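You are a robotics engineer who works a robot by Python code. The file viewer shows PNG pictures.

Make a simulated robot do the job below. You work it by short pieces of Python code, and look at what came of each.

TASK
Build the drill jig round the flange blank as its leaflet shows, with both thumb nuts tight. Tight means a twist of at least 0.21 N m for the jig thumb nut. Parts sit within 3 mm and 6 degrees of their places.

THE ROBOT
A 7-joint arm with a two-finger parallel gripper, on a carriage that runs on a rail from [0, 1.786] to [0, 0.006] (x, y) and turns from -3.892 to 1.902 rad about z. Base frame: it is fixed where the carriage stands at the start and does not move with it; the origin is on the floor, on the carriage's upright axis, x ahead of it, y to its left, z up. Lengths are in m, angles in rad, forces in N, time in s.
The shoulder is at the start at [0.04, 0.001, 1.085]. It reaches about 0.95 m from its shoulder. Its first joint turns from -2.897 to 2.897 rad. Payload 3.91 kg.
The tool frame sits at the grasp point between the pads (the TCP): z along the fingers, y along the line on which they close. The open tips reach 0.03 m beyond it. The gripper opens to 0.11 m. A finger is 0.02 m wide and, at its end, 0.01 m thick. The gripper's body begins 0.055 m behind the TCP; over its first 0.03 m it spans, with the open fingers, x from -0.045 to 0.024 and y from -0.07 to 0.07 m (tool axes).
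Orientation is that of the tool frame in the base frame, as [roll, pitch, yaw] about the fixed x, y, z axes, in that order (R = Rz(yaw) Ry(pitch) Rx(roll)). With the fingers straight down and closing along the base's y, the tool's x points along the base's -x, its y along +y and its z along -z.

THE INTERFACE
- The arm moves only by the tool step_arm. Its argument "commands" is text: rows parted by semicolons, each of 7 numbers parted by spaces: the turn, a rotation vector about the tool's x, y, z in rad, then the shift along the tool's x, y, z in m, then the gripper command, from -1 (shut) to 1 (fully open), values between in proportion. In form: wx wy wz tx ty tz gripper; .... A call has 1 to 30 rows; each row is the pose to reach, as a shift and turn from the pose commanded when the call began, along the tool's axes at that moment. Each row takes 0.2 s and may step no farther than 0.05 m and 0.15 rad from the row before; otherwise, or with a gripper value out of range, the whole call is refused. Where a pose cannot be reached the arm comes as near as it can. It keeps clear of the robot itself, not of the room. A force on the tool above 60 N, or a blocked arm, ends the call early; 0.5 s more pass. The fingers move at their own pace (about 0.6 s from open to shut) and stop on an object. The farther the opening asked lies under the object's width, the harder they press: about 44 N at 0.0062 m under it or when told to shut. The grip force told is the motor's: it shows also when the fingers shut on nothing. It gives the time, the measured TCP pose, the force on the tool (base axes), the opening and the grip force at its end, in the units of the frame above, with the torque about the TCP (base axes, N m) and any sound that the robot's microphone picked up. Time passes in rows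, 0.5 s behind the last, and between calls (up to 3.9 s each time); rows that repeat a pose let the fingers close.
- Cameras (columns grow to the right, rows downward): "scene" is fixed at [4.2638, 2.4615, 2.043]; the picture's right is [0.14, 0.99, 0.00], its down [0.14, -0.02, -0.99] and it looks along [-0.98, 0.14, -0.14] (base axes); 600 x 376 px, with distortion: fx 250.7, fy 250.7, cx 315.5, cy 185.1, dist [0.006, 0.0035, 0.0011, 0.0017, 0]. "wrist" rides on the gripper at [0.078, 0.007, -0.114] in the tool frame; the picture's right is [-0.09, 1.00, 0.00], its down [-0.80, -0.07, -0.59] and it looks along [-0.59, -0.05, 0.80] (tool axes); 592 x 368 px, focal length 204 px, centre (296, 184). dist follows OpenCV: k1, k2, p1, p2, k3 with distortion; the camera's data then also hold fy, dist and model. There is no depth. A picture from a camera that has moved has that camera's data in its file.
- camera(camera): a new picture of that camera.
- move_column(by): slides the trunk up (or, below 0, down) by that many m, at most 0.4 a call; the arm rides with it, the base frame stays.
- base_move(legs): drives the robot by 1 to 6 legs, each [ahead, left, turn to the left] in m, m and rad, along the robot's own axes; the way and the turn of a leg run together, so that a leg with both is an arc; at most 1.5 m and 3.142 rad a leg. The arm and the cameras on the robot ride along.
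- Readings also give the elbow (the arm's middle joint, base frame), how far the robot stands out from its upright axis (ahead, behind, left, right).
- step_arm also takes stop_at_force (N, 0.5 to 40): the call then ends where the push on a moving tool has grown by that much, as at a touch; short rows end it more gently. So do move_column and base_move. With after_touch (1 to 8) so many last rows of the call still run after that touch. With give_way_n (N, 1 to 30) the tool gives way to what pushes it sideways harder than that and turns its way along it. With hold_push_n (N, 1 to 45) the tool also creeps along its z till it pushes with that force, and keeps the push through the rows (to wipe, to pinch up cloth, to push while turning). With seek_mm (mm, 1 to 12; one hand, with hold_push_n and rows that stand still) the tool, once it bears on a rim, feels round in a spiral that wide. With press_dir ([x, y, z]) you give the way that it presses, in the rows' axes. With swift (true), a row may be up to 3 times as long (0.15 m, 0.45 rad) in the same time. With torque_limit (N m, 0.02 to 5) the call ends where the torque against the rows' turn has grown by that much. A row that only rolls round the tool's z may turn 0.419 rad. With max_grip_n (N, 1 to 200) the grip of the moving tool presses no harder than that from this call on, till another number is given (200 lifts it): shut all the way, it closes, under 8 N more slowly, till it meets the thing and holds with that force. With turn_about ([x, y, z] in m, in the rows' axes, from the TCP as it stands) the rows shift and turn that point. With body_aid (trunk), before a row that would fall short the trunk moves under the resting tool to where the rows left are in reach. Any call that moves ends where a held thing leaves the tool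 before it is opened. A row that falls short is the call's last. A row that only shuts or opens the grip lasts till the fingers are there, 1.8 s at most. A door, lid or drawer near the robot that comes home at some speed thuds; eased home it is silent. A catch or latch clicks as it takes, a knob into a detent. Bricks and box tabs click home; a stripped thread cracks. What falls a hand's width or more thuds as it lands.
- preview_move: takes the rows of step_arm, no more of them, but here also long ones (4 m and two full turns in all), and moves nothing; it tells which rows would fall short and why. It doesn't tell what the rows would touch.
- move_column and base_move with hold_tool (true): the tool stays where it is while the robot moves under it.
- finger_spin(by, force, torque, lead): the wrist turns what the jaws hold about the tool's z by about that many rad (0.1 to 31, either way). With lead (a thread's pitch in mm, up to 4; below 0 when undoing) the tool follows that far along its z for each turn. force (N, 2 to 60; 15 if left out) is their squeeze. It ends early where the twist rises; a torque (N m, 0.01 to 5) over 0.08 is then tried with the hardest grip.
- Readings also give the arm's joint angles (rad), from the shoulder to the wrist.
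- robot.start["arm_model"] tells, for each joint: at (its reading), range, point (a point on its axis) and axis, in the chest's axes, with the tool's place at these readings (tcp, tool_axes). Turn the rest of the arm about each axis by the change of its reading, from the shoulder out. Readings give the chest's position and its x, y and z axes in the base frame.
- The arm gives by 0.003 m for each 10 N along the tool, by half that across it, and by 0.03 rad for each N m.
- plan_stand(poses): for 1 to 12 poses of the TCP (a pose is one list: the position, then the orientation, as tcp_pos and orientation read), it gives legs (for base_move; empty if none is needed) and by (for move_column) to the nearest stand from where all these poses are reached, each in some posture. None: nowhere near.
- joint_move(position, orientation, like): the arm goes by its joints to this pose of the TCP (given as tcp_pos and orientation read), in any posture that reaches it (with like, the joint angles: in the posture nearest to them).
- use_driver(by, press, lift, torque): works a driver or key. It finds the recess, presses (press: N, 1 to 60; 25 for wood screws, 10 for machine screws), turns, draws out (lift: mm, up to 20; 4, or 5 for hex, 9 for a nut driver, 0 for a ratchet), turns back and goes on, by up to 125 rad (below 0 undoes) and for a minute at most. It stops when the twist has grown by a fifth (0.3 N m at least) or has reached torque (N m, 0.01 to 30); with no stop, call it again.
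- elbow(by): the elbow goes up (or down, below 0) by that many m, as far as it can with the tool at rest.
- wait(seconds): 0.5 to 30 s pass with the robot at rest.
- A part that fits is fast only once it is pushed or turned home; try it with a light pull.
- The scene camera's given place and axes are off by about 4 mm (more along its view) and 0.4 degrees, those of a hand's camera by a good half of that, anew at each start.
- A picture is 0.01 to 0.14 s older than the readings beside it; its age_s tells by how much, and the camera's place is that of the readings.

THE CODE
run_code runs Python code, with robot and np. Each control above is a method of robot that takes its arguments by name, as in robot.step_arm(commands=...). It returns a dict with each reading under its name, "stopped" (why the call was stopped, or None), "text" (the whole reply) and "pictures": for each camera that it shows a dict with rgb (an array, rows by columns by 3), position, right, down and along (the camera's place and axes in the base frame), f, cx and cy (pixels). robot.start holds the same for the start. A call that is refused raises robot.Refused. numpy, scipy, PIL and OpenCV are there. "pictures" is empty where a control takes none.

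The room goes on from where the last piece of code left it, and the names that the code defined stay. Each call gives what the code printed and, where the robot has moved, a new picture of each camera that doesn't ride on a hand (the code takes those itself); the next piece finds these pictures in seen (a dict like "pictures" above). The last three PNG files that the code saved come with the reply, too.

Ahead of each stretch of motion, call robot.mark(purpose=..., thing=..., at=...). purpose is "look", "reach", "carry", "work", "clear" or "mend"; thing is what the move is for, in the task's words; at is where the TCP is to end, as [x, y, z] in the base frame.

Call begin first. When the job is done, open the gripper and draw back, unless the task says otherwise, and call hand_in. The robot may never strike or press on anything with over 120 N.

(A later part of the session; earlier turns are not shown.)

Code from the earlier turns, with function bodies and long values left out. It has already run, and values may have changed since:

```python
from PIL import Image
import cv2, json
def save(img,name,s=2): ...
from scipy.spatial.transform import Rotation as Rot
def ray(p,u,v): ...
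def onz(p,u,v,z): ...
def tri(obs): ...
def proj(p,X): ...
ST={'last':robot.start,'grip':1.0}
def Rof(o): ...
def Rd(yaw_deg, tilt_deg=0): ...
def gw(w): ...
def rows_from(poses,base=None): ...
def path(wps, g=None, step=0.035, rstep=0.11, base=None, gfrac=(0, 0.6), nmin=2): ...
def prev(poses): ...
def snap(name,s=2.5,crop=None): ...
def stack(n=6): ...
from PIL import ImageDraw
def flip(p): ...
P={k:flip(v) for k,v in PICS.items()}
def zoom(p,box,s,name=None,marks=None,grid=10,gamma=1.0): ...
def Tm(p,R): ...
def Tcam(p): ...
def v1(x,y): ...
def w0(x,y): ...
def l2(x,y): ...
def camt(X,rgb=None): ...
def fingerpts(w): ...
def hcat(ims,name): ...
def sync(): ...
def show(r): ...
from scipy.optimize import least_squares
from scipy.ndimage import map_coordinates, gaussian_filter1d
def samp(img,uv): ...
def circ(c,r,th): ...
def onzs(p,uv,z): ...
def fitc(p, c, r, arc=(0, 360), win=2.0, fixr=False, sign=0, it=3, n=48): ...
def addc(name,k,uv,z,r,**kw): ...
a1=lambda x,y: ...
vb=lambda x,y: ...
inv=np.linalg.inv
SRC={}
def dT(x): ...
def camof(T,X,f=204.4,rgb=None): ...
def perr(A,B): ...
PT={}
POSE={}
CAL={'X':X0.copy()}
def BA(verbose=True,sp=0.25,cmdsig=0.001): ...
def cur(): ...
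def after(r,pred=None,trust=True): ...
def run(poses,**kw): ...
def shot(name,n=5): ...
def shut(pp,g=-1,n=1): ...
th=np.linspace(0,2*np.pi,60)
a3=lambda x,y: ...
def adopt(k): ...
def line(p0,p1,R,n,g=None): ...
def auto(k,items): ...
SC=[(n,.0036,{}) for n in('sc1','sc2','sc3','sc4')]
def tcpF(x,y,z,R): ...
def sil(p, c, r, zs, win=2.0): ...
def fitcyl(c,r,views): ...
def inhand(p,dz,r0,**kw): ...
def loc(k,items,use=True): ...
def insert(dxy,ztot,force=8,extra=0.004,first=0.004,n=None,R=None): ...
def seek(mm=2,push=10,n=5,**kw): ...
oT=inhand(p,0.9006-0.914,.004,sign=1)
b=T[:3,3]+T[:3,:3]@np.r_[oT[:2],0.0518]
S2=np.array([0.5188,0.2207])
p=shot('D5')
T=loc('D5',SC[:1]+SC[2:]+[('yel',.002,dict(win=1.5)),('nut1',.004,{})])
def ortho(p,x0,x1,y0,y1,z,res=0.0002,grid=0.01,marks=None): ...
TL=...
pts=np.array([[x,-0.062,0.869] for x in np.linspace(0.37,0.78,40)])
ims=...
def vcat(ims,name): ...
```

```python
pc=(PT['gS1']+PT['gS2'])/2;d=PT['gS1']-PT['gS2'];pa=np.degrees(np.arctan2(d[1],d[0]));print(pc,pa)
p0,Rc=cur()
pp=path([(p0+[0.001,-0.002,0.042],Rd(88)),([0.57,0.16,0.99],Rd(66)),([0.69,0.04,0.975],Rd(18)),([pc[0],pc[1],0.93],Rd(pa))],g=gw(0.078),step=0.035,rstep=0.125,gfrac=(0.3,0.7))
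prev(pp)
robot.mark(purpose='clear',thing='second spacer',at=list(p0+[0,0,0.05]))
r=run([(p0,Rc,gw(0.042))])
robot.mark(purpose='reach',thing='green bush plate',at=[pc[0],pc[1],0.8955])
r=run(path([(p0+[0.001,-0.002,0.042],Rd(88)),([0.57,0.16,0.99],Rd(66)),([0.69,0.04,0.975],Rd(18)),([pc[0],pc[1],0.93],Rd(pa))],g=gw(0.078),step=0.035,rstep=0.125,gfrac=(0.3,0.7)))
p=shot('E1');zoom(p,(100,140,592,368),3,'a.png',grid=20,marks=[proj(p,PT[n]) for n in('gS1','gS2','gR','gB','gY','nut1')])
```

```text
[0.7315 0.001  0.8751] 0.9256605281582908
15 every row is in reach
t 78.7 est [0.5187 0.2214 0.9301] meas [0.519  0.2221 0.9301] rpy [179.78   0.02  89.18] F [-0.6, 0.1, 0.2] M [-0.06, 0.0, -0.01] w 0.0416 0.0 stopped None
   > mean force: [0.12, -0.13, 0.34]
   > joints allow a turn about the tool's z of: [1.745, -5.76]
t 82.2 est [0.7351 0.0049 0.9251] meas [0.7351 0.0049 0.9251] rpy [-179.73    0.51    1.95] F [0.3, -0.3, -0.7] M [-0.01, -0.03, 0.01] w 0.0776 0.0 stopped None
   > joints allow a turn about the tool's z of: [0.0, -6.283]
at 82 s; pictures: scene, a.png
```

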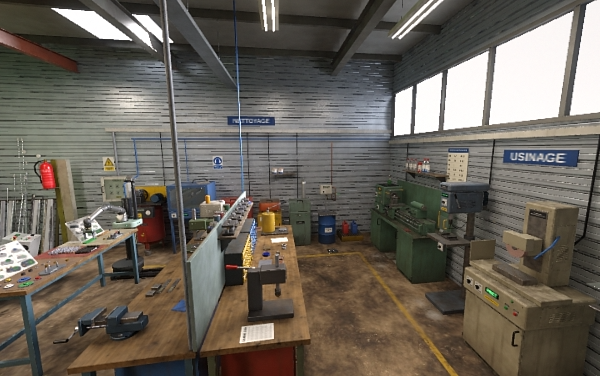

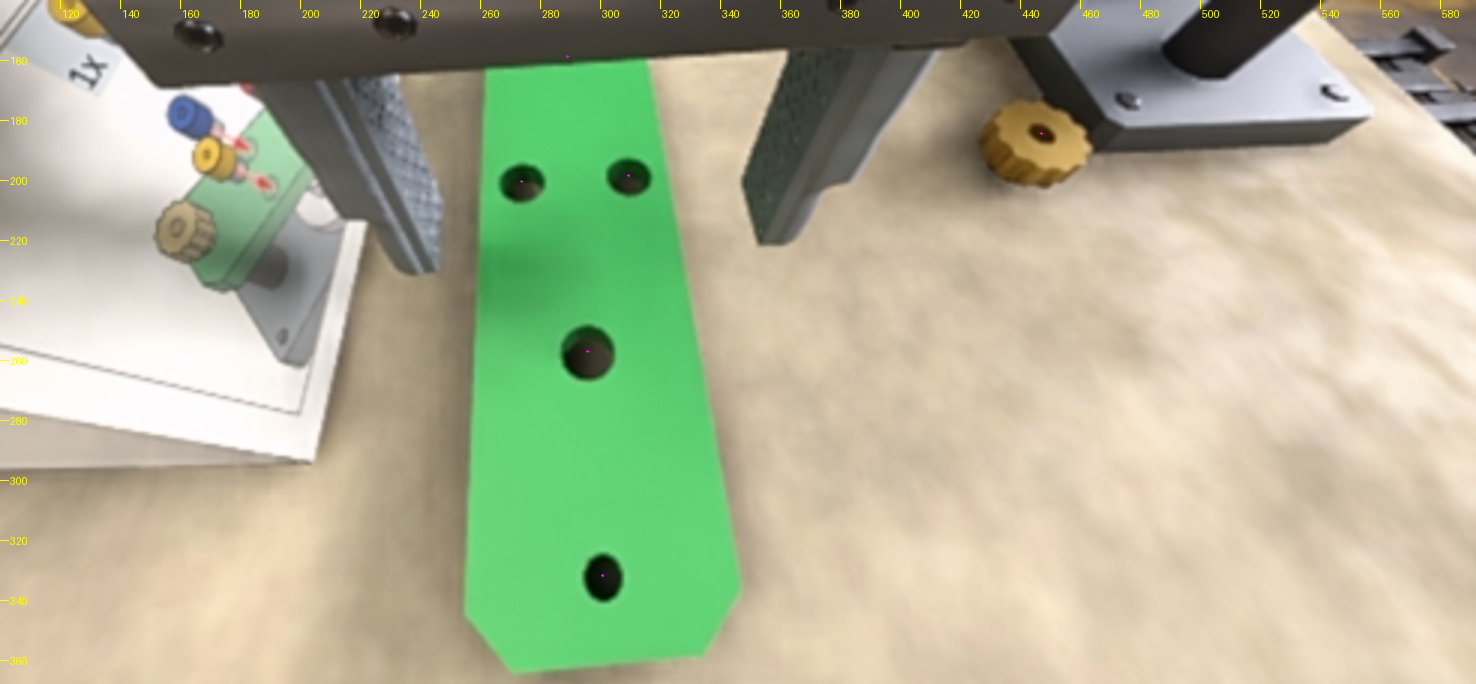

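```python
print(ST['last']['text'])
auto('E1',[('gS1',.004,{}),('gR',.007,{}),('gB',.007,{}),('gY',.007,{}),('nut1',.004,{})])
BA(False);print(POSE['E1'][:3,3],np.degrees(Rot.from_matrix(POSE['E1'][:3,:3]).as_euler('xyz')))
for k in POSE: P[k]['T']=POSE[k]
print({n:PT[n] for n in('gS1','gS2','gR','gB','gY','hole','st1','st2')})
adopt('E1')
pc=(PT['gS1']+PT['gS2'])/2;d=PT['gS1']-PT['gS2'];pa=np.degrees(np.arctan2(d[1],d[0]));print(pc,pa)
prev(path([([pc[0],pc[1],0.8955],Rd(pa))],step=0.015))
```

```text
t: 82.2
tcp_pos: [0.7352, 0.0055, 0.9258]
orientation: [-3.137, 0.01, 0.034]
ft_force: [0.3, -0.3, -0.7]
moment: [-0.01, -0.03, 0.01]
width: 0.0776
finger_force: 0.0
joint angles: [-0.103, 1.079, -0.237, 0.909, 0.23, 1.183, 3.007]
elbow: [0.3908, 0.0271, 1.2359]
joints allow a turn about the tool's z of: [0.0, -6.283]
trunk travel left (down, up): [-0.53, 0.06]
robot x, y, heading: [0.0043, 0.0026, 0.002]
stands out: [0.839, 0.209, 1.994, 0.209]
chest position: [0.0005, 0.0017, 1.088]
chest axes: [[1.0, 0.0001, 0.0002], [-0.0001, 1.0, -0.0002], [-0.0002, 0.0002, 1.0]]
gS1 E1 [0.8077 0.0024 0.8751] 8.1 px [301.15 332.46] from [300.9 331.8] 0.08
gR E1 [0.7608 0.0015 0.8751] 13.8 px [295.97 257.5 ] from [295.7 257. ] 0.12
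gB E1 [0.708  0.017  0.8751] 13.6 px [309.65 198.93] from [309.5 198.5] 0.1
gY E1 [ 0.7086 -0.016   0.8751] 13.7 px [274.06 201.02] from [273.9 200.5] 0.11
nut1 E1 [0.7013 0.149  0.8797] 7.7 px [447.37 184.62] from [447.1 184.6] 0.12
X [ 0.0738  0.0085 -0.1106] rot [ 0.0009  0.0012 -0.0018] pad [0.0009 0.0096] rms 0.09073745938517296
bad {}
[0.7349 0.0048 0.9252] [-179.7447    0.5174    1.9399]
{'gS1': array([0.8075, 0.0022, 0.8749]), 'gS2': array([ 0.6557, -0.0002,  0.8749]), 'gR': array([0.7606, 0.0013, 0.8749]), 'gB': array([0.7076, 0.0169, 0.8749]), 'gY': array([ 0.7082, -0.0162,  0.8749]), 'hole': array([0.5952, 0.2211, 0.8787]), 'st1': array([0.6711, 0.2204, 0.9376]), 'st2': array([0.519 , 0.2207, 0.9376])}
[0.7316 0.001  0.8749] 0.9185182110194771
4 every row is in reach
at 82 s; pictures: scene
```

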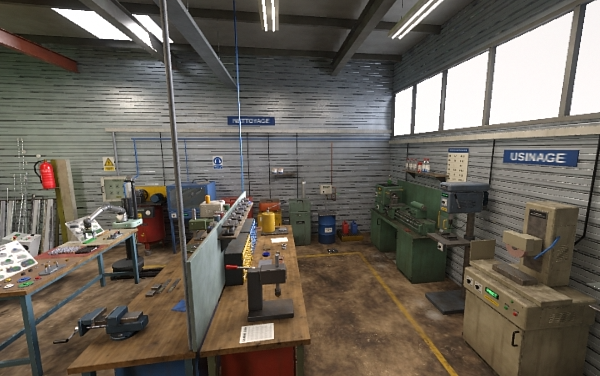

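```python
r=run(path([([pc[0],pc[1],0.8975],Rd(pa))],step=0.015))
print(r['joint angles'])
p=shot('E2');T=loc('E2',[('gS1',.004,{}),('gR',.007,{}),('gB',.007,{}),('gY',.007,{})]);print(np.degrees(Rot.from_matrix(T[:3,:3]).as_euler('xyz')))
zoom(p,(100,140,592,368),3,'a.png',grid=20)
```

```text
t 83.2 est [0.7313 0.0008 0.8975] meas [0.7304 0.     0.8976] rpy [179.69  -0.35   1.12] F [-0.5, 0.1, 0.9] M [0.01, -0.02, 0.03] w 0.0776 0.1 stopped None
   > joints allow a turn about the tool's z of: [0.0, -6.283]
[-0.11, 1.089, -0.243, 0.972, 0.236, 1.1, 3.011]
gS1 E2 [0.8086 0.0025 0.8749] 8.3 px [313.81 341.04] from [313.  338.4] 0.11
gR E2 [0.7616 0.0016 0.8749] 14.0 px [303.95 250.63] from [303.4 249.1] 0.11
gB E2 [0.7085 0.0172 0.8749] 13.8 px [317.28 183.8 ] from [316.8 183. ] 0.1
gY E2 [ 0.7091 -0.016   0.8749] 13.8 px [276.16 186.79] from [276.  185.9] 0.13
loc E2 [-1.1  -0.25 -0.3  -0.02  0.02 -0.19] [0.7302 0.0005 0.8972] res px [-0.1 -0.  -0.  -0.  -0.   0.   0.1 -0. ]
[179.6852  -0.3507   1.1055]
at 83 s; pictures: scene, a.png
```

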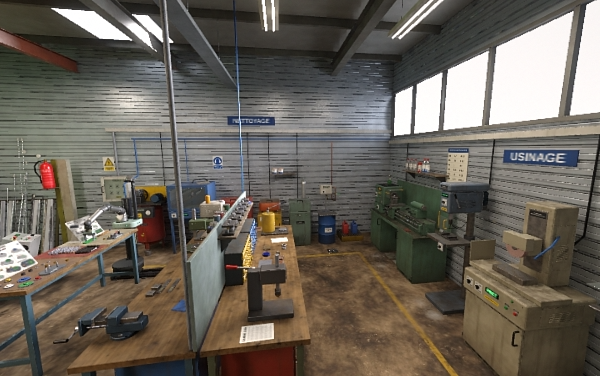

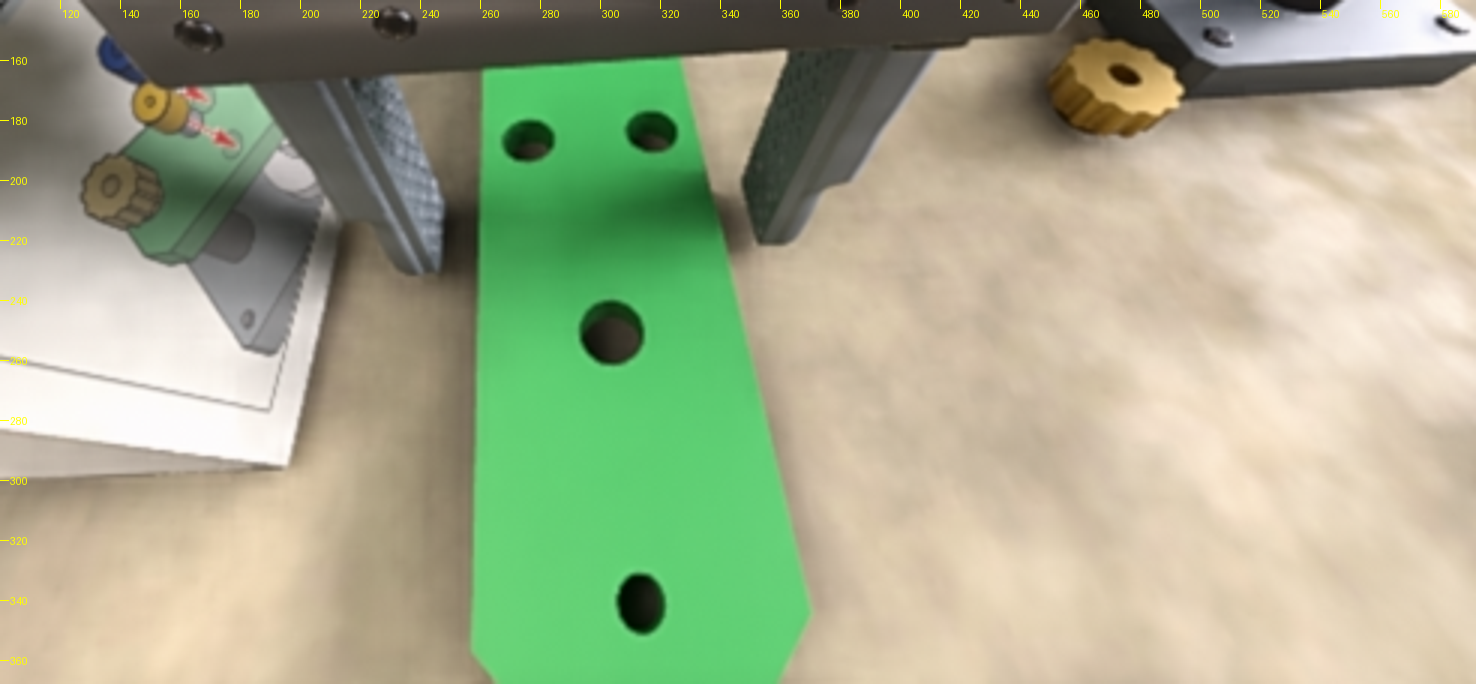

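```python
g=np.array([pc[0]-0.0003,pc[1],0.8952])
r=run([(g,Rd(pa),ST['grip']),(g,Rd(pa),-1)])
p=shot('E3');T=p['T']
def plate_in_hand(p,Tp0):
    # fit the plate's pose in the tool frame from its holes and edges
    c=camof(np.eye(4),CAL['X'],rgb=p['rgb']);ob=[]
    for n,r_ in(('gS1',.004),('gR',.007),('gB',.007),('gY',.007)):
        Tw=p['T']@Tp0;X=(Tw@np.r_[PL[n],1])[:3]
        cc,rr,px,rms,e=fitc(p,X,r_,sign=0,win=2.0);ob.append((n,e,r_));print(n,px.round(2),round(rr*2000,2),round(rms,2))
    def res(x):
        Tp=Tp0@dT(x[:6]);out=[x[:3]/np.array([.003,.003,.0003]),x[3:6]/0.03]
        ci=camof(inv(Tp),CAL['X'])
        for i,(n,e,r_) in enumerate(ob):
            X=onzs(ci,e,0.0);out.append((np.hypot(*(X[:,:2]-PL[n][:2]).T)-r_-x[6+i])/0.0004)
        return np.concatenate(out)
    so=least_squares(res,np.zeros(10),x_scale=1e-3,loss='soft_l1');print('d',(so.x*1000).round(2));return Tp0@dT(so.x[:6])
Tpl=Tm(pc,Rot.from_euler('z',pa,degrees=True))
PL={n:(inv(Tpl)@np.r_[PT[n],1])[:3] for n in('gS1','gS2','gR','gB','gY')};print(PL)
TP=plate_in_hand(p,inv(T)@Tpl)
Tw=T@TP;print(Tw[:3,3],np.degrees(Rot.from_matrix(Tw[:3,:3]).as_euler('xyz')));print(TP)
zoom(p,(100,140,592,368),3,'a.png',grid=20)
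```

```text
t 84.3 est [0.7314 0.001  0.8952] meas [0.7317 0.0009 0.8951] rpy [179.78  -0.24   0.6 ] F [1.8, -0.2, -0.4] M [0.08, 0.23, -0.02] w 0.0574 44.4 stopped None
   > joints allow a turn about the tool's z of: [0.0, -6.283]
{'gS1': array([0.0759, 0.    , 0.    ]), 'gS2': array([-0.0759, -0.    , -0.    ]), 'gR': array([ 0.0289, -0.0001,  0.    ]), 'gB': array([-0.0237,  0.0163, -0.    ]), 'gY': array([-0.0237, -0.0168, -0.    ])}
gS1 [314.12 338.12] 8.22 0.08
gR [303.55 247.9 ] 13.93 0.14
gB [316.4  181.34] 13.67 0.1
gY [275.29 184.63] 13.65 0.1
d [-0.04  0.06 -0.29  4.28 -2.3  -0.17  0.11 -0.02 -0.15 -0.15]
[0.7316 0.0011 0.8746] [ 0.2454 -0.1315  0.9085]
[[ 1.     -0.0053  0.0019  0.0001]
 [-0.0053 -1.      0.0081 -0.0002]
 [ 0.0019 -0.0081 -1.      0.0205]
 [ 0.      0.      0.      1.    ]]
at 84 s; pictures: scene, a.png
```

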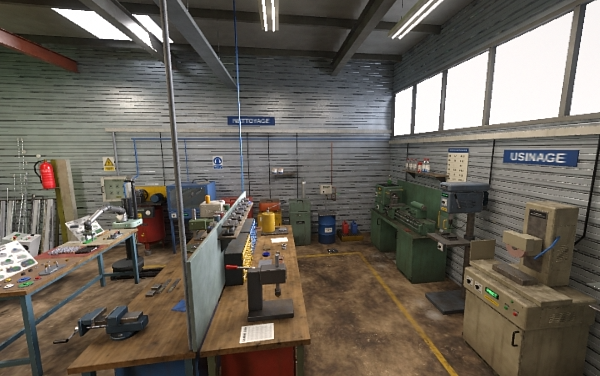

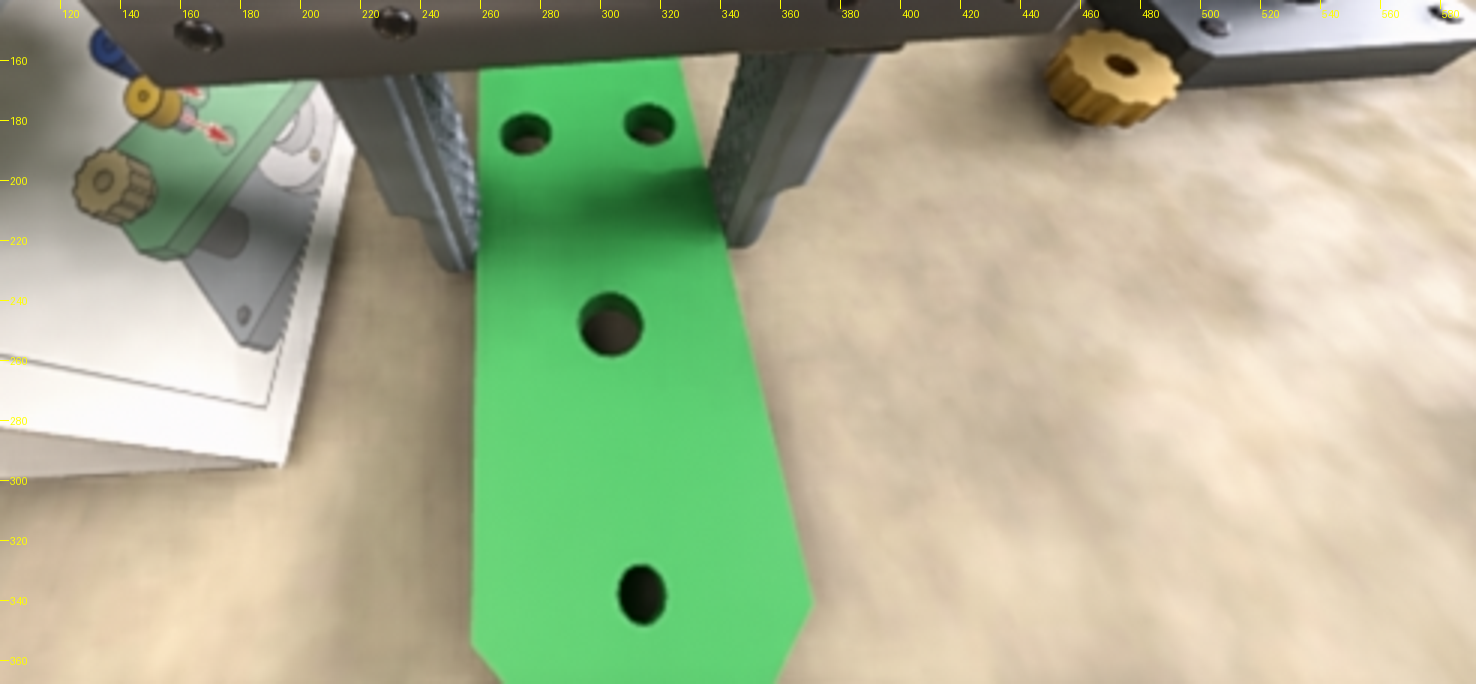

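```python
JC=np.array([0.5951,0.2207]);JA=-0.07
robot.mark(purpose='carry',thing='green bush plate',at=[JC[0],JC[1],0.9495])
pp=path([([0.731,0.005,0.925],Rd(2)),([0.70,0.06,0.985],Rd(35)),([0.635,0.165,1.0],Rd(115)),([0.598,0.215,0.995],Rd(172)),([JC[0],JC[1],0.9765],Rd(179.7))],step=0.03,rstep=0.13)
print(len(pp));prev(pp)
r=run(pp[:30]) if len(pp)<=30 else None
if r:
    p=shot('E4');zoom(p,(100,140,592,368),3,'a.png',grid=20,marks=[proj(p,PT[n]) for n in('sc1','sc2','sc3','sc4','st1','st2','red','yel','nut1')])
```

```text
26
26 every row is in reach
t 89.9 est [0.5956 0.2204 0.9762] meas [0.5959 0.2203 0.9761] rpy [-179.85   -0.19  179.52] F [0.2, -0.1, -3.0] M [-0.01, -0.01, -0.01] w 0.0574 43.5 stopped None
   > joints allow a turn about the tool's z of: [3.142, -4.014]
at 90 s; pictures: scene, a.png
```

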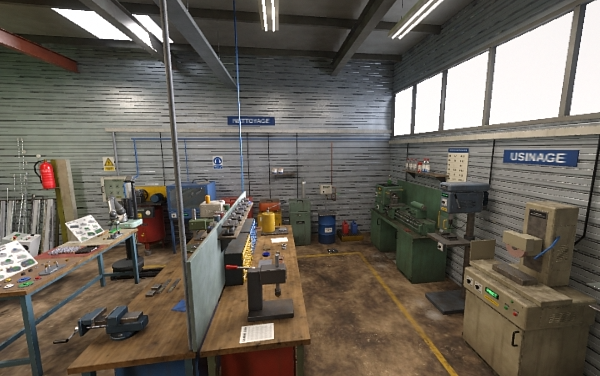

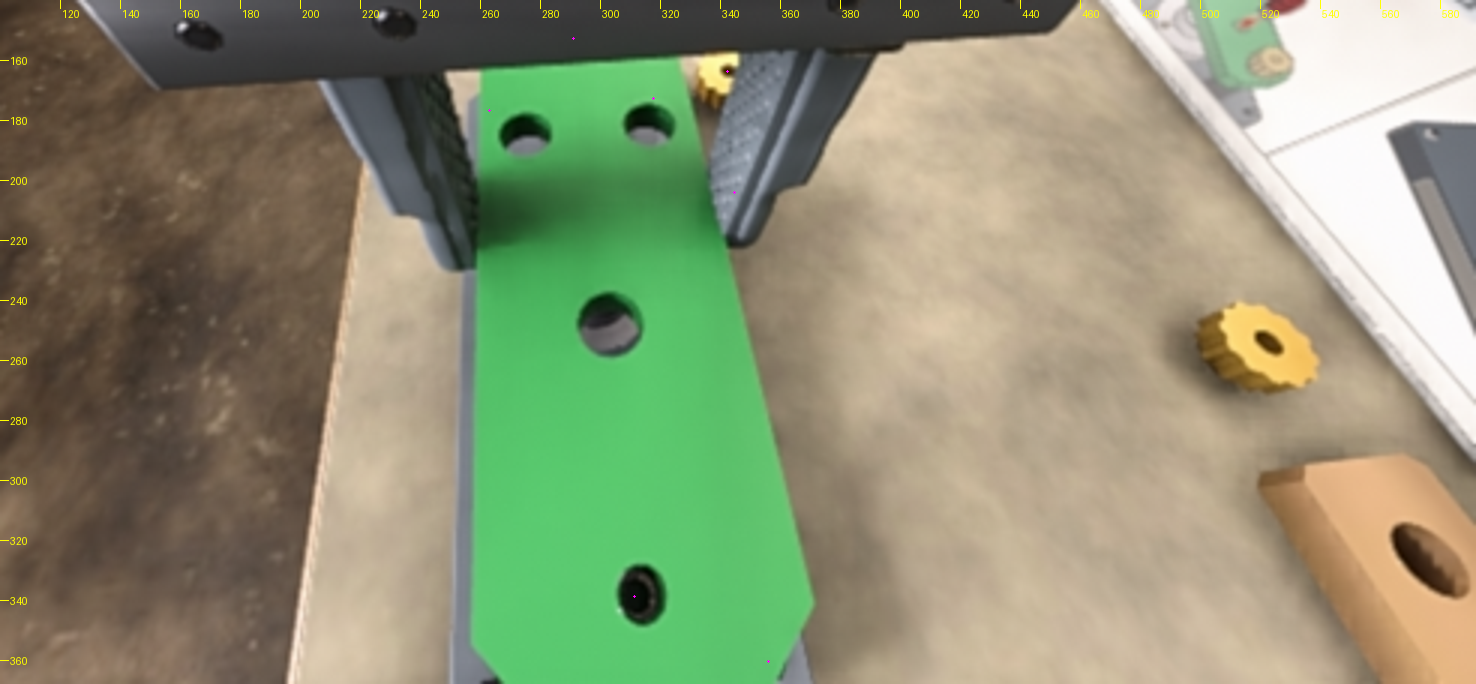

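```python
p=P['E4']
auto('E4',[('nut2',.004,{}),('r1',.008,{}),('nut1',.0038,dict(arc=(0,180),win=1.2,fixr=True))])
BA(False)
for k in POSE: P[k]['T']=POSE[k]
T=POSE['E4'];print(T[:3,3],np.degrees(Rot.from_matrix(T[:3,:3]).as_euler('xyz')))
print({n:PT[n] for n in('nut1','nut2','r1','st1','st2','hole')})
TP=plate_in_hand(p,TP);Tw=T@TP;print(Tw[:3,3],np.degrees(Rot.from_matrix(Tw[:3,:3]).as_euler('xyz')))
for n in('gS1','gS2'): print(n,(Tw@np.r_[PL[n][:2],-0.012,1])[:3])
h=(Tw@np.r_[PL['gS1'][:2],-0.012,1])[:3]
a=zoom(p,(298,322,330,354),24,gamma=0.4,grid=5);b=zoom(p,(298,322,330,354),24,gamma=0.4,grid=5,marks=[proj(p,circ(np.r_[S2,0.9376],.003,th)),proj(p,circ(h,.0041,th))])
hcat([a,b],'a.png')
# base edges beside the plate
ortho(p,0.48,0.71,0.16,0.28,0.8787,res=0.00015).save('b.png')
```

```text
nut2 E4 [ 0.565  -0.0046  0.8796] 7.8 px [522.98 254.23] from [521.4 254.4] 0.13
r1 E4 [ 0.505  -0.004   0.8802] 16.9 px [576.75 326.47] from [575.4 326. ] 0.14
nut1 E4 [0.7016 0.1478 0.8797] 7.6 px [343.29 163.68] from [342.6 164. ] 0.14
X [ 0.0737  0.0085 -0.1104] rot [ 0.0008  0.0016 -0.0018] pad [0.0009 0.0096] rms 0.09008272497758749
bad {}
[0.5956 0.2208 0.9759] [-179.8878   -0.1843  179.5552]
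{'nut1': array([0.7013, 0.1487, 0.8796]), 'nut2': array([ 0.5651, -0.003 ,  0.8798]), 'r1': array([ 0.5054, -0.004 ,  0.8791]), 'st1': array([0.6711, 0.2203, 0.9375]), 'st2': array([0.5191, 0.2205, 0.9375]), 'hole': array([0.5953, 0.2209, 0.8786])}
gS1 [314.09 338.14] 8.23 0.14
gR [303.56 247.95] 14.08 0.13
gB [316.59 181.63] 13.98 0.23
gY [275.33 184.93] 14.11 0.27
d [-0.12  0.02 -0.46  4.06 -3.26 -0.51  0.12  0.06 -0.    0.1 ]
[0.5955 0.2206 0.9549] [  0.8063  -0.2632 179.8298]
gS1 [0.5196 0.2206 0.9432]
gS2 [0.6714 0.2202 0.9425]
at 90 s; pictures: a.png, b.png
```

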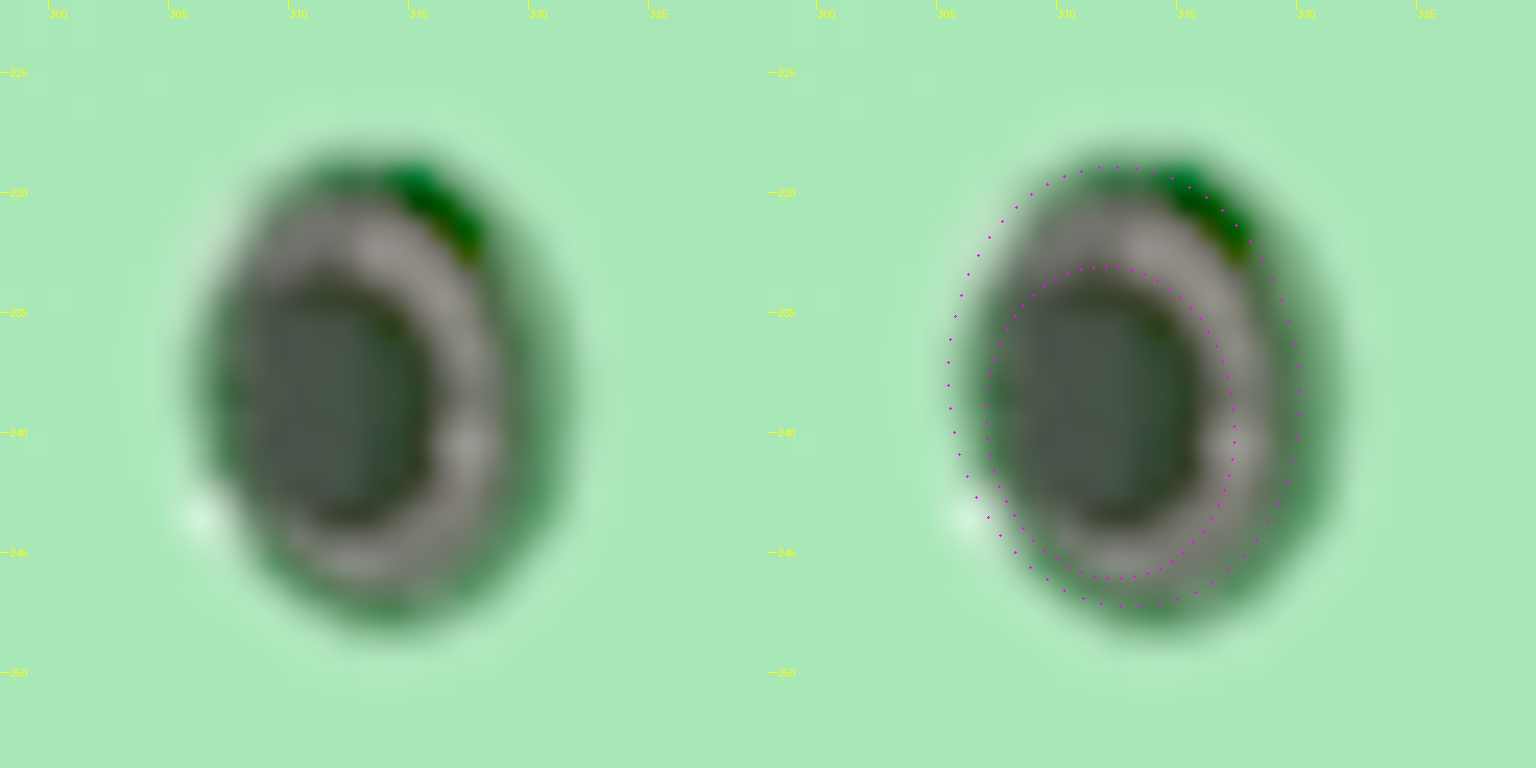

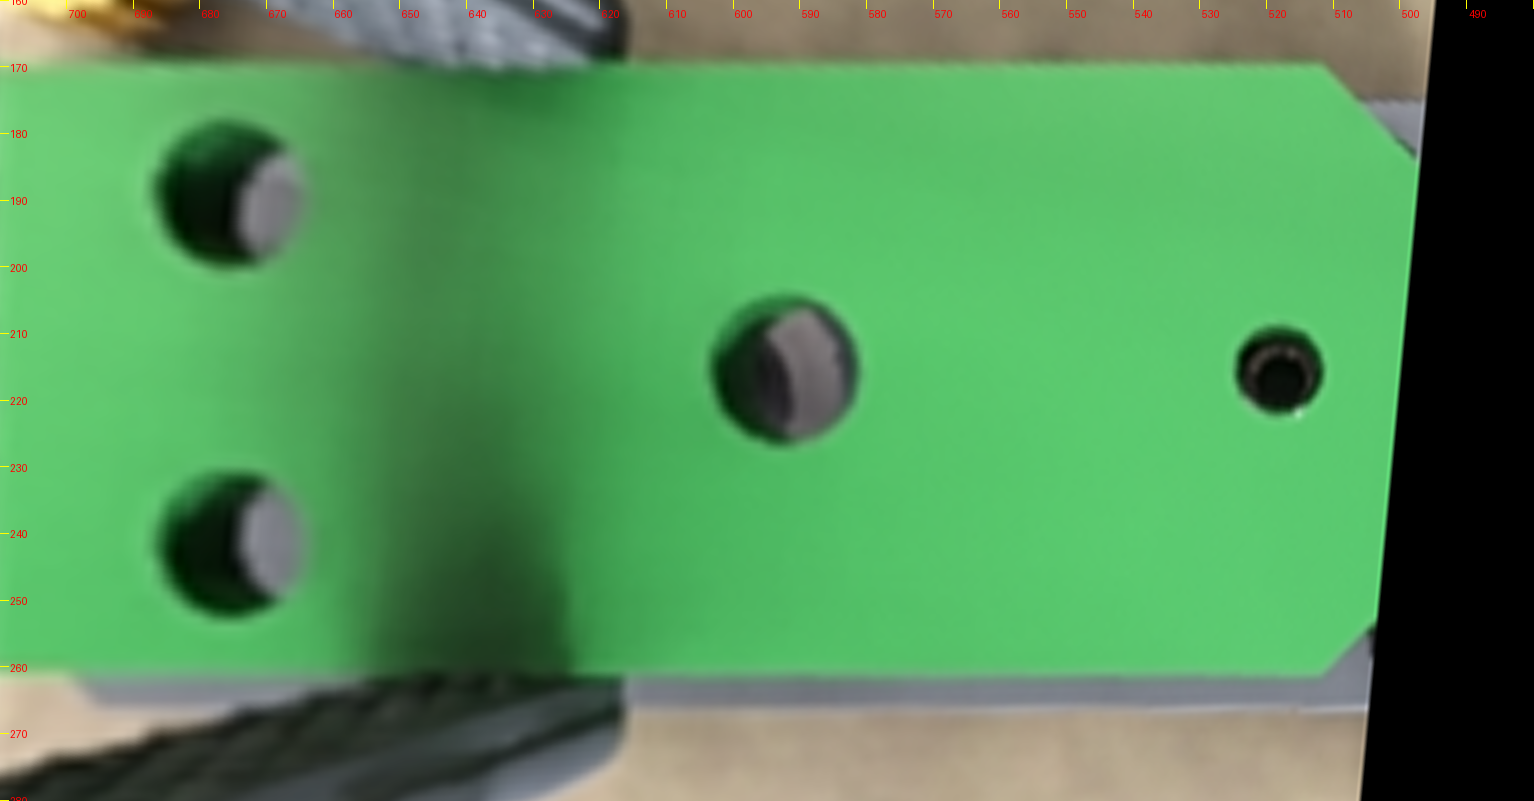

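```python
adopt('E4')
r=insert([-0.0003,0.0003],0.9429-0.9162,force=16,extra=0.007,first=0.002)
p=shot('E5');zoom(p,(100,140,592,368),3,'a.png',grid=20)
```

```text
seat z 0.9491704047271528
t 91.8 est [0.5956 0.221  0.96  ] meas [0.5956 0.221  0.96  ] rpy [-179.85   -0.21  179.5 ] F [-0.8, -0.2, 0.0] M [-0.04, -0.2, 0.03] w 0.0574 43.9 stopped stopped in row 7: the force on the tool changed by as much as was asked; the commanded pose now lies on the row's line, as far along as the tool got
   > joints allow a turn about the tool's z of: [3.142, -4.014]
   > stopped in row 7: the force on the tool changed by as much as was asked; the commanded pose now lies on the row's line, as far along as the tool got
at 92 s; pictures: scene, a.png
```

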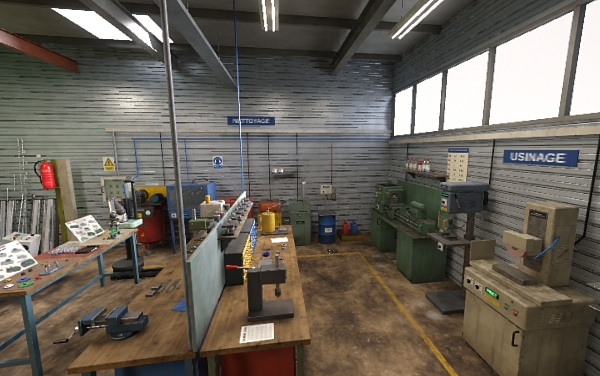

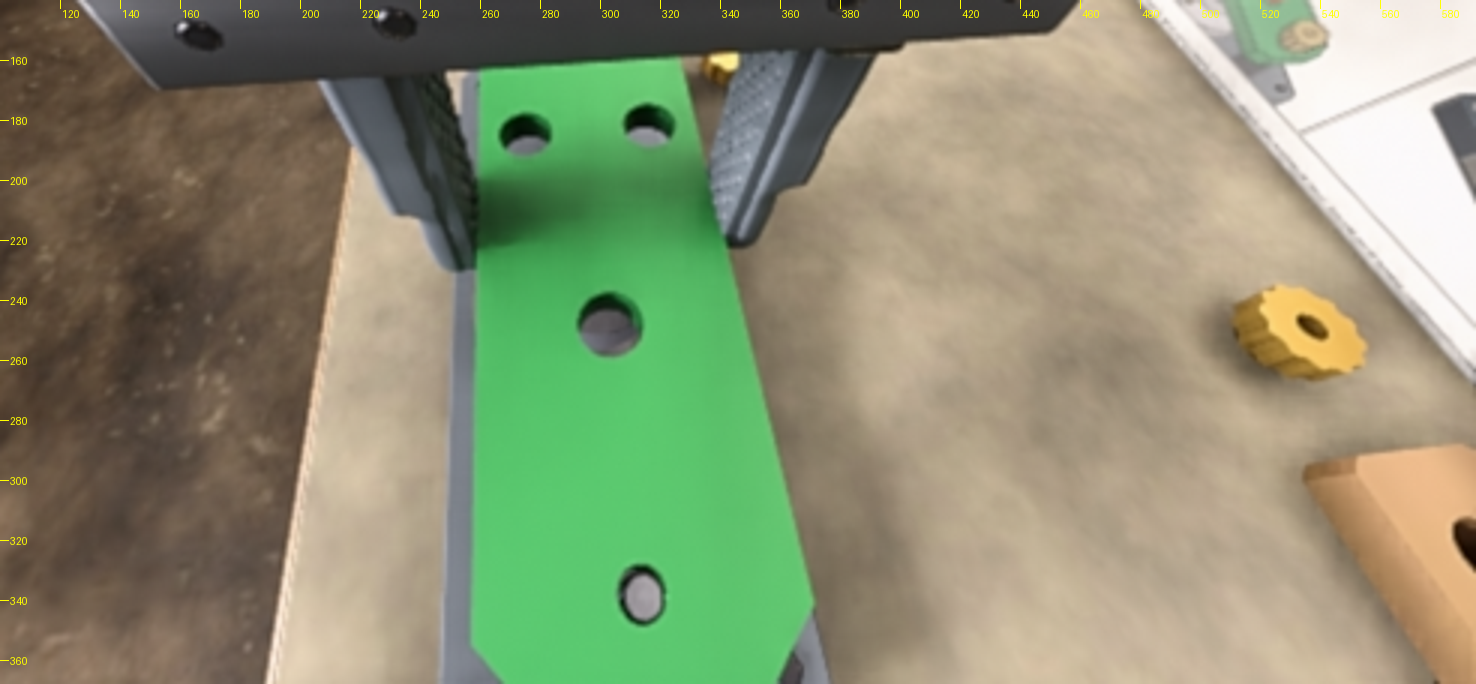

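```python
p=P['E5']
T=loc('E5',[('nut2',.004,{})])
TP2=plate_in_hand(p,TP);Tw=T@TP2;print(Tw[:3,3],np.degrees(Rot.from_matrix(Tw[:3,:3]).as_euler('xyz')))
for n in('gS1','gS2'): print(n,(Tw@np.r_[PL[n][:2],-0.012,1])[:3])
h=(Tw@np.r_[PL['gS1'],1])[:3]
c,r_,px,rms,e=fitc(p,np.r_[h[:2],0.9375],.003,sign=-1,win=1.5);print('stud top',c,r_,rms)
c2,r2,px,rms,e2=fitc(p,h,.0041,sign=1,win=1.2);print('hole top',c2,r2,rms)
a=zoom(p,(298,322,330,354),24,gamma=0.7,grid=5);b=zoom(p,(298,322,330,354),24,gamma=0.7,grid=5,marks=[e,e2])
hcat([a,b],'a.png')
# base's front edge and plate's edge directions
def edgeline(p,A,B,z,win=2.0,sign=0):
    pts=[]
    for t in np.linspace(0,1,40):
        X=np.r_[np.array(A)*(1-t)+np.array(B)*t,z];uv=proj(p,X);tt=proj(p,X+np.r_[np.array(B)-A,0]*1e-3)-uv;nr=np.array([tt[1],-tt[0]]);nr/=np.linalg.norm(nr)
        s=np.arange(-win,win,0.05);v=samp(p['rgb'],uv+nr*s[:,None]);gm=np.linalg.norm(np.gradient(gaussian_filter1d(v,4,axis=0,mode='nearest'),axis=0),axis=1);i=gm.argmax()
        if 0<i<len(s)-1: pts.append(onz(p,*(uv+nr*s[i]),z))
    pts=np.array(pts);so=least_squares(lambda x:(x[0]+x[1]*(pts[:,0]-0.595)-pts[:,1])*1e3,[pts[:,1].mean(),0],loss='cauchy',f_scale=.15)
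    print(len(pts),'y',round(so.x[0],4),'deg',round(np.degrees(so.x[1]),2),'rms',np.std(so.fun).round(2))
for k in('E4','E5'): edgeline(P[k],(0.51,0.266),(0.6,0.266),0.8786)
edgeline(p,(0.52,0.25),(0.62,0.25),h[2]);edgeline(p,(0.52,0.192),(0.58,0.192),h[2])
for k in('V1','D3','C3'): edgeline(P[k],(0.51,0.175),(0.68,0.175),0.8786)
```

```text
nut2 E5 [ 0.565  -0.0025  0.8798] 7.9 px [537.54 249.  ] from [537.9 248.8] 0.13
loc E5 [ 0.08 -0.15  0.2  -0.11 -0.    0.05] [0.5957 0.2209 0.9602] res px [ 0. -0.]
gS1 [313.38 337.24] 7.57 0.43
gR [303.56 247.96] 14.12 0.16
gB [316.52 181.71] 14.07 0.27
gY [275.25 184.73] 13.87 0.16
d [-0.33 -0.03 -0.62 -7.94 10.47 -2.05 -0.19  0.1   0.04 -0.06]
[0.596  0.2206 0.9386] [  0.3912   0.3128 179.6653]
gS1 [0.5201 0.221  0.9262]
gS2 [0.6719 0.2201 0.927 ]
stud top [0.5193 0.2206 0.9375] 0.003092421478822798 0.14464950465170365
hole top [0.5197 0.2208 0.9382] 0.004183556169252795 0.21433189498290814
40 y 0.2659 deg 0.29 rms 0.27
40 y 0.2657 deg 0.12 rms 0.18
40 y 0.2501 deg -0.08 rms 0.36
40 y 0.1914 deg -0.13 rms 0.06
40 y 0.1751 deg -0.42 rms 0.48
40 y 0.1754 deg -0.24 rms 1.0
40 y 0.1739 deg -1.39 rms 1.8
at 92 s; pictures: a.png
```

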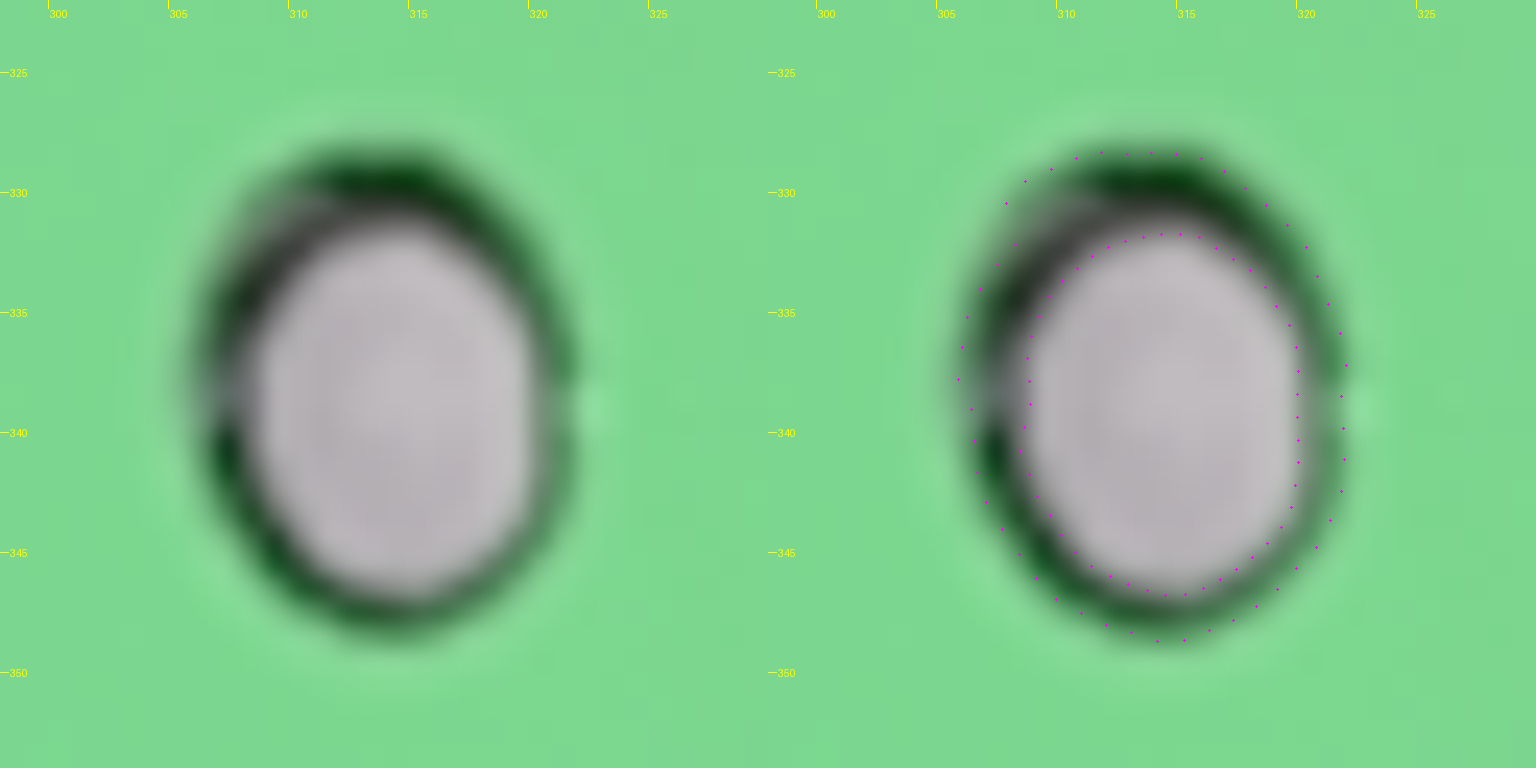

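```python
p0,Rc=cur()
r=insert([-0.0005,-0.0001],p0[2]-0.9492,force=14,extra=0.006,first=-0.0003,n=5)
p=shot('E6')
def near(p):
    T=p['T'];h=(T@TP@np.r_[PL['gS1'],1])[:3]
    c,r_,px,rms,e=fitc(p,np.r_[h[:2],0.9375],.003,sign=-1,win=1.5);c2,r2,px,rms2,e2=fitc(p,h,.0041,sign=1,win=1.2);print('hole - stud mm',((c2-c)*1000).round(2),r_,r2,rms,rms2)
near(p)
zoom(p,(220,160,420,368),5,'a.png',grid=20)
```

```text
seat z 0.9492
t 93.3 est [0.5951 0.2204 0.9592] meas [0.5951 0.2204 0.9592] rpy [-179.83   -0.34  179.49] F [0.5, -0.2, -4.0] M [0.01, -0.02, 0.07] w 0.0574 43.7 stopped stopped in row 5: the force on the tool changed by as much as was asked; the commanded pose now lies on the row's line, as far along as the tool got
   > joints allow a turn about the tool's z of: [3.142, -4.014]
   > stopped in row 5: the force on the tool changed by as much as was asked; the commanded pose now lies on the row's line, as far along as the tool got
hole - stud mm [0.33 0.16 1.28] 0.0031257704481222025 0.004146883256027262 0.15781796586539373 0.21842141614485228
at 93 s; pictures: scene, a.png
```

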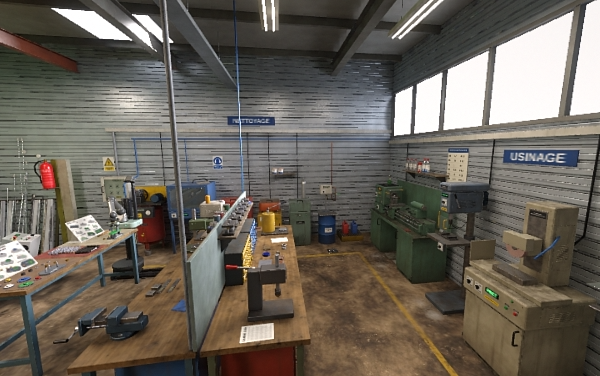

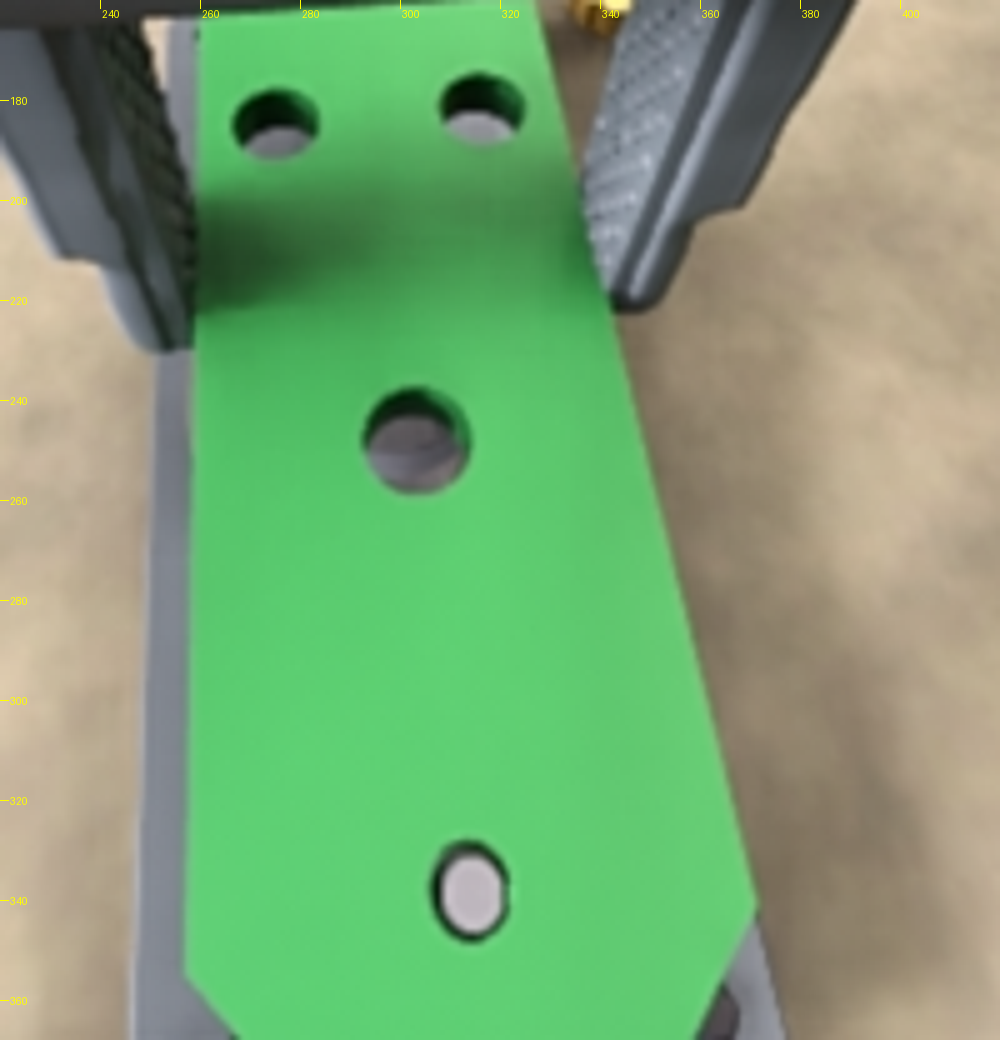

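```python
p0,Rc=cur()
def wig(seq):
    return [(p0+[dx*1e-3,dy*1e-3,0],Rot.from_euler('z',a,degrees=True)*Rc,ST['grip']) for dx,dy,a in seq]
r=run(wig([(-0.4,0,0.3),(-0.5,0,0.35),(-0.9,0,0.35),(-0.9,-0.4,0.35),(-0.5,-0.4,0.35),(-0.5,0.3,0.35),(-0.5,0,0.3),(-0.5,0,0.3)]),hold_push_n=7)
p=shot('E7');near(p)
zoom(p,(220,160,420,368),5,'a.png',grid=20)
```

```text
t 95.0 est [0.5952 0.2203 0.9491] meas [0.5952 0.2203 0.9491] rpy [-179.88   -0.05  179.8 ] F [-1.0, -2.8, 4.3] M [0.01, 0.22, -0.05] w 0.0574 43.9 stopped None
   > joints allow a turn about the tool's z of: [3.316, -4.014]
hole - stud mm [-0.46 -0.74 -9.21] 0.0028863953414403768 0.004044607440142063 0.3559408022053834 0.48059758508257994
at 95 s; pictures: scene, a.png
```

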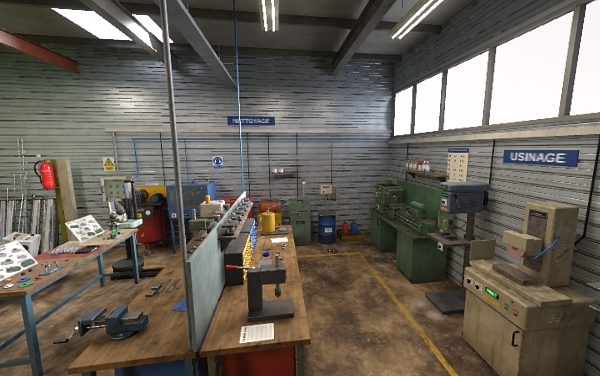

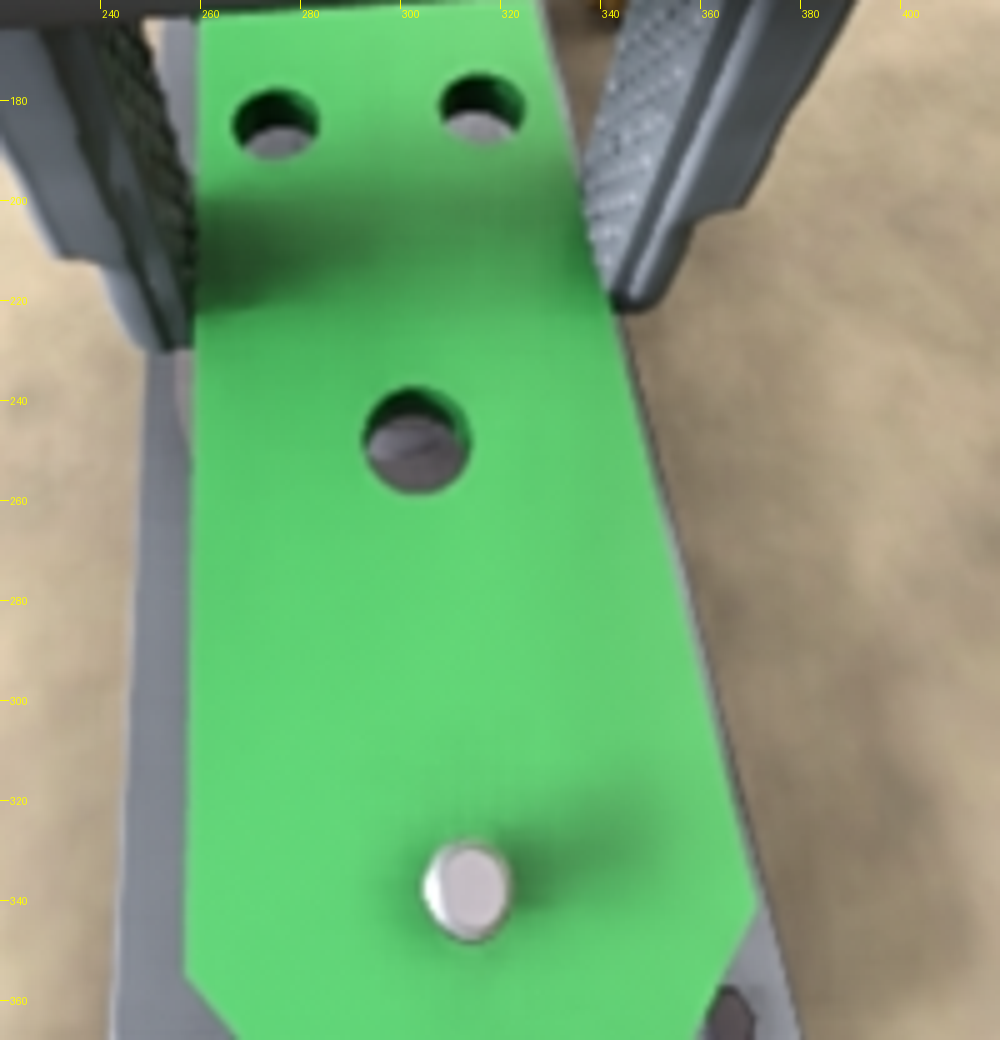

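```python
ims=[]
for k,n in(('E2','nut1'),('E6','nut2'),('B3','nut2'),('D5','nut1')):
    q=P[k];u=proj(q,PT[n]);c=PT[n]
    ims.append(zoom(q,(u[0]-30,u[1]-22,u[0]+28,u[1]+28),8,gamma=0.8,marks=[proj(q,circ(c,.015,th)),proj(q,circ([c[0],c[1],0.8628],.015,th)[::2])]))
hcat(ims,'a.png')
```

```text
at 95 s; pictures: a.png
```

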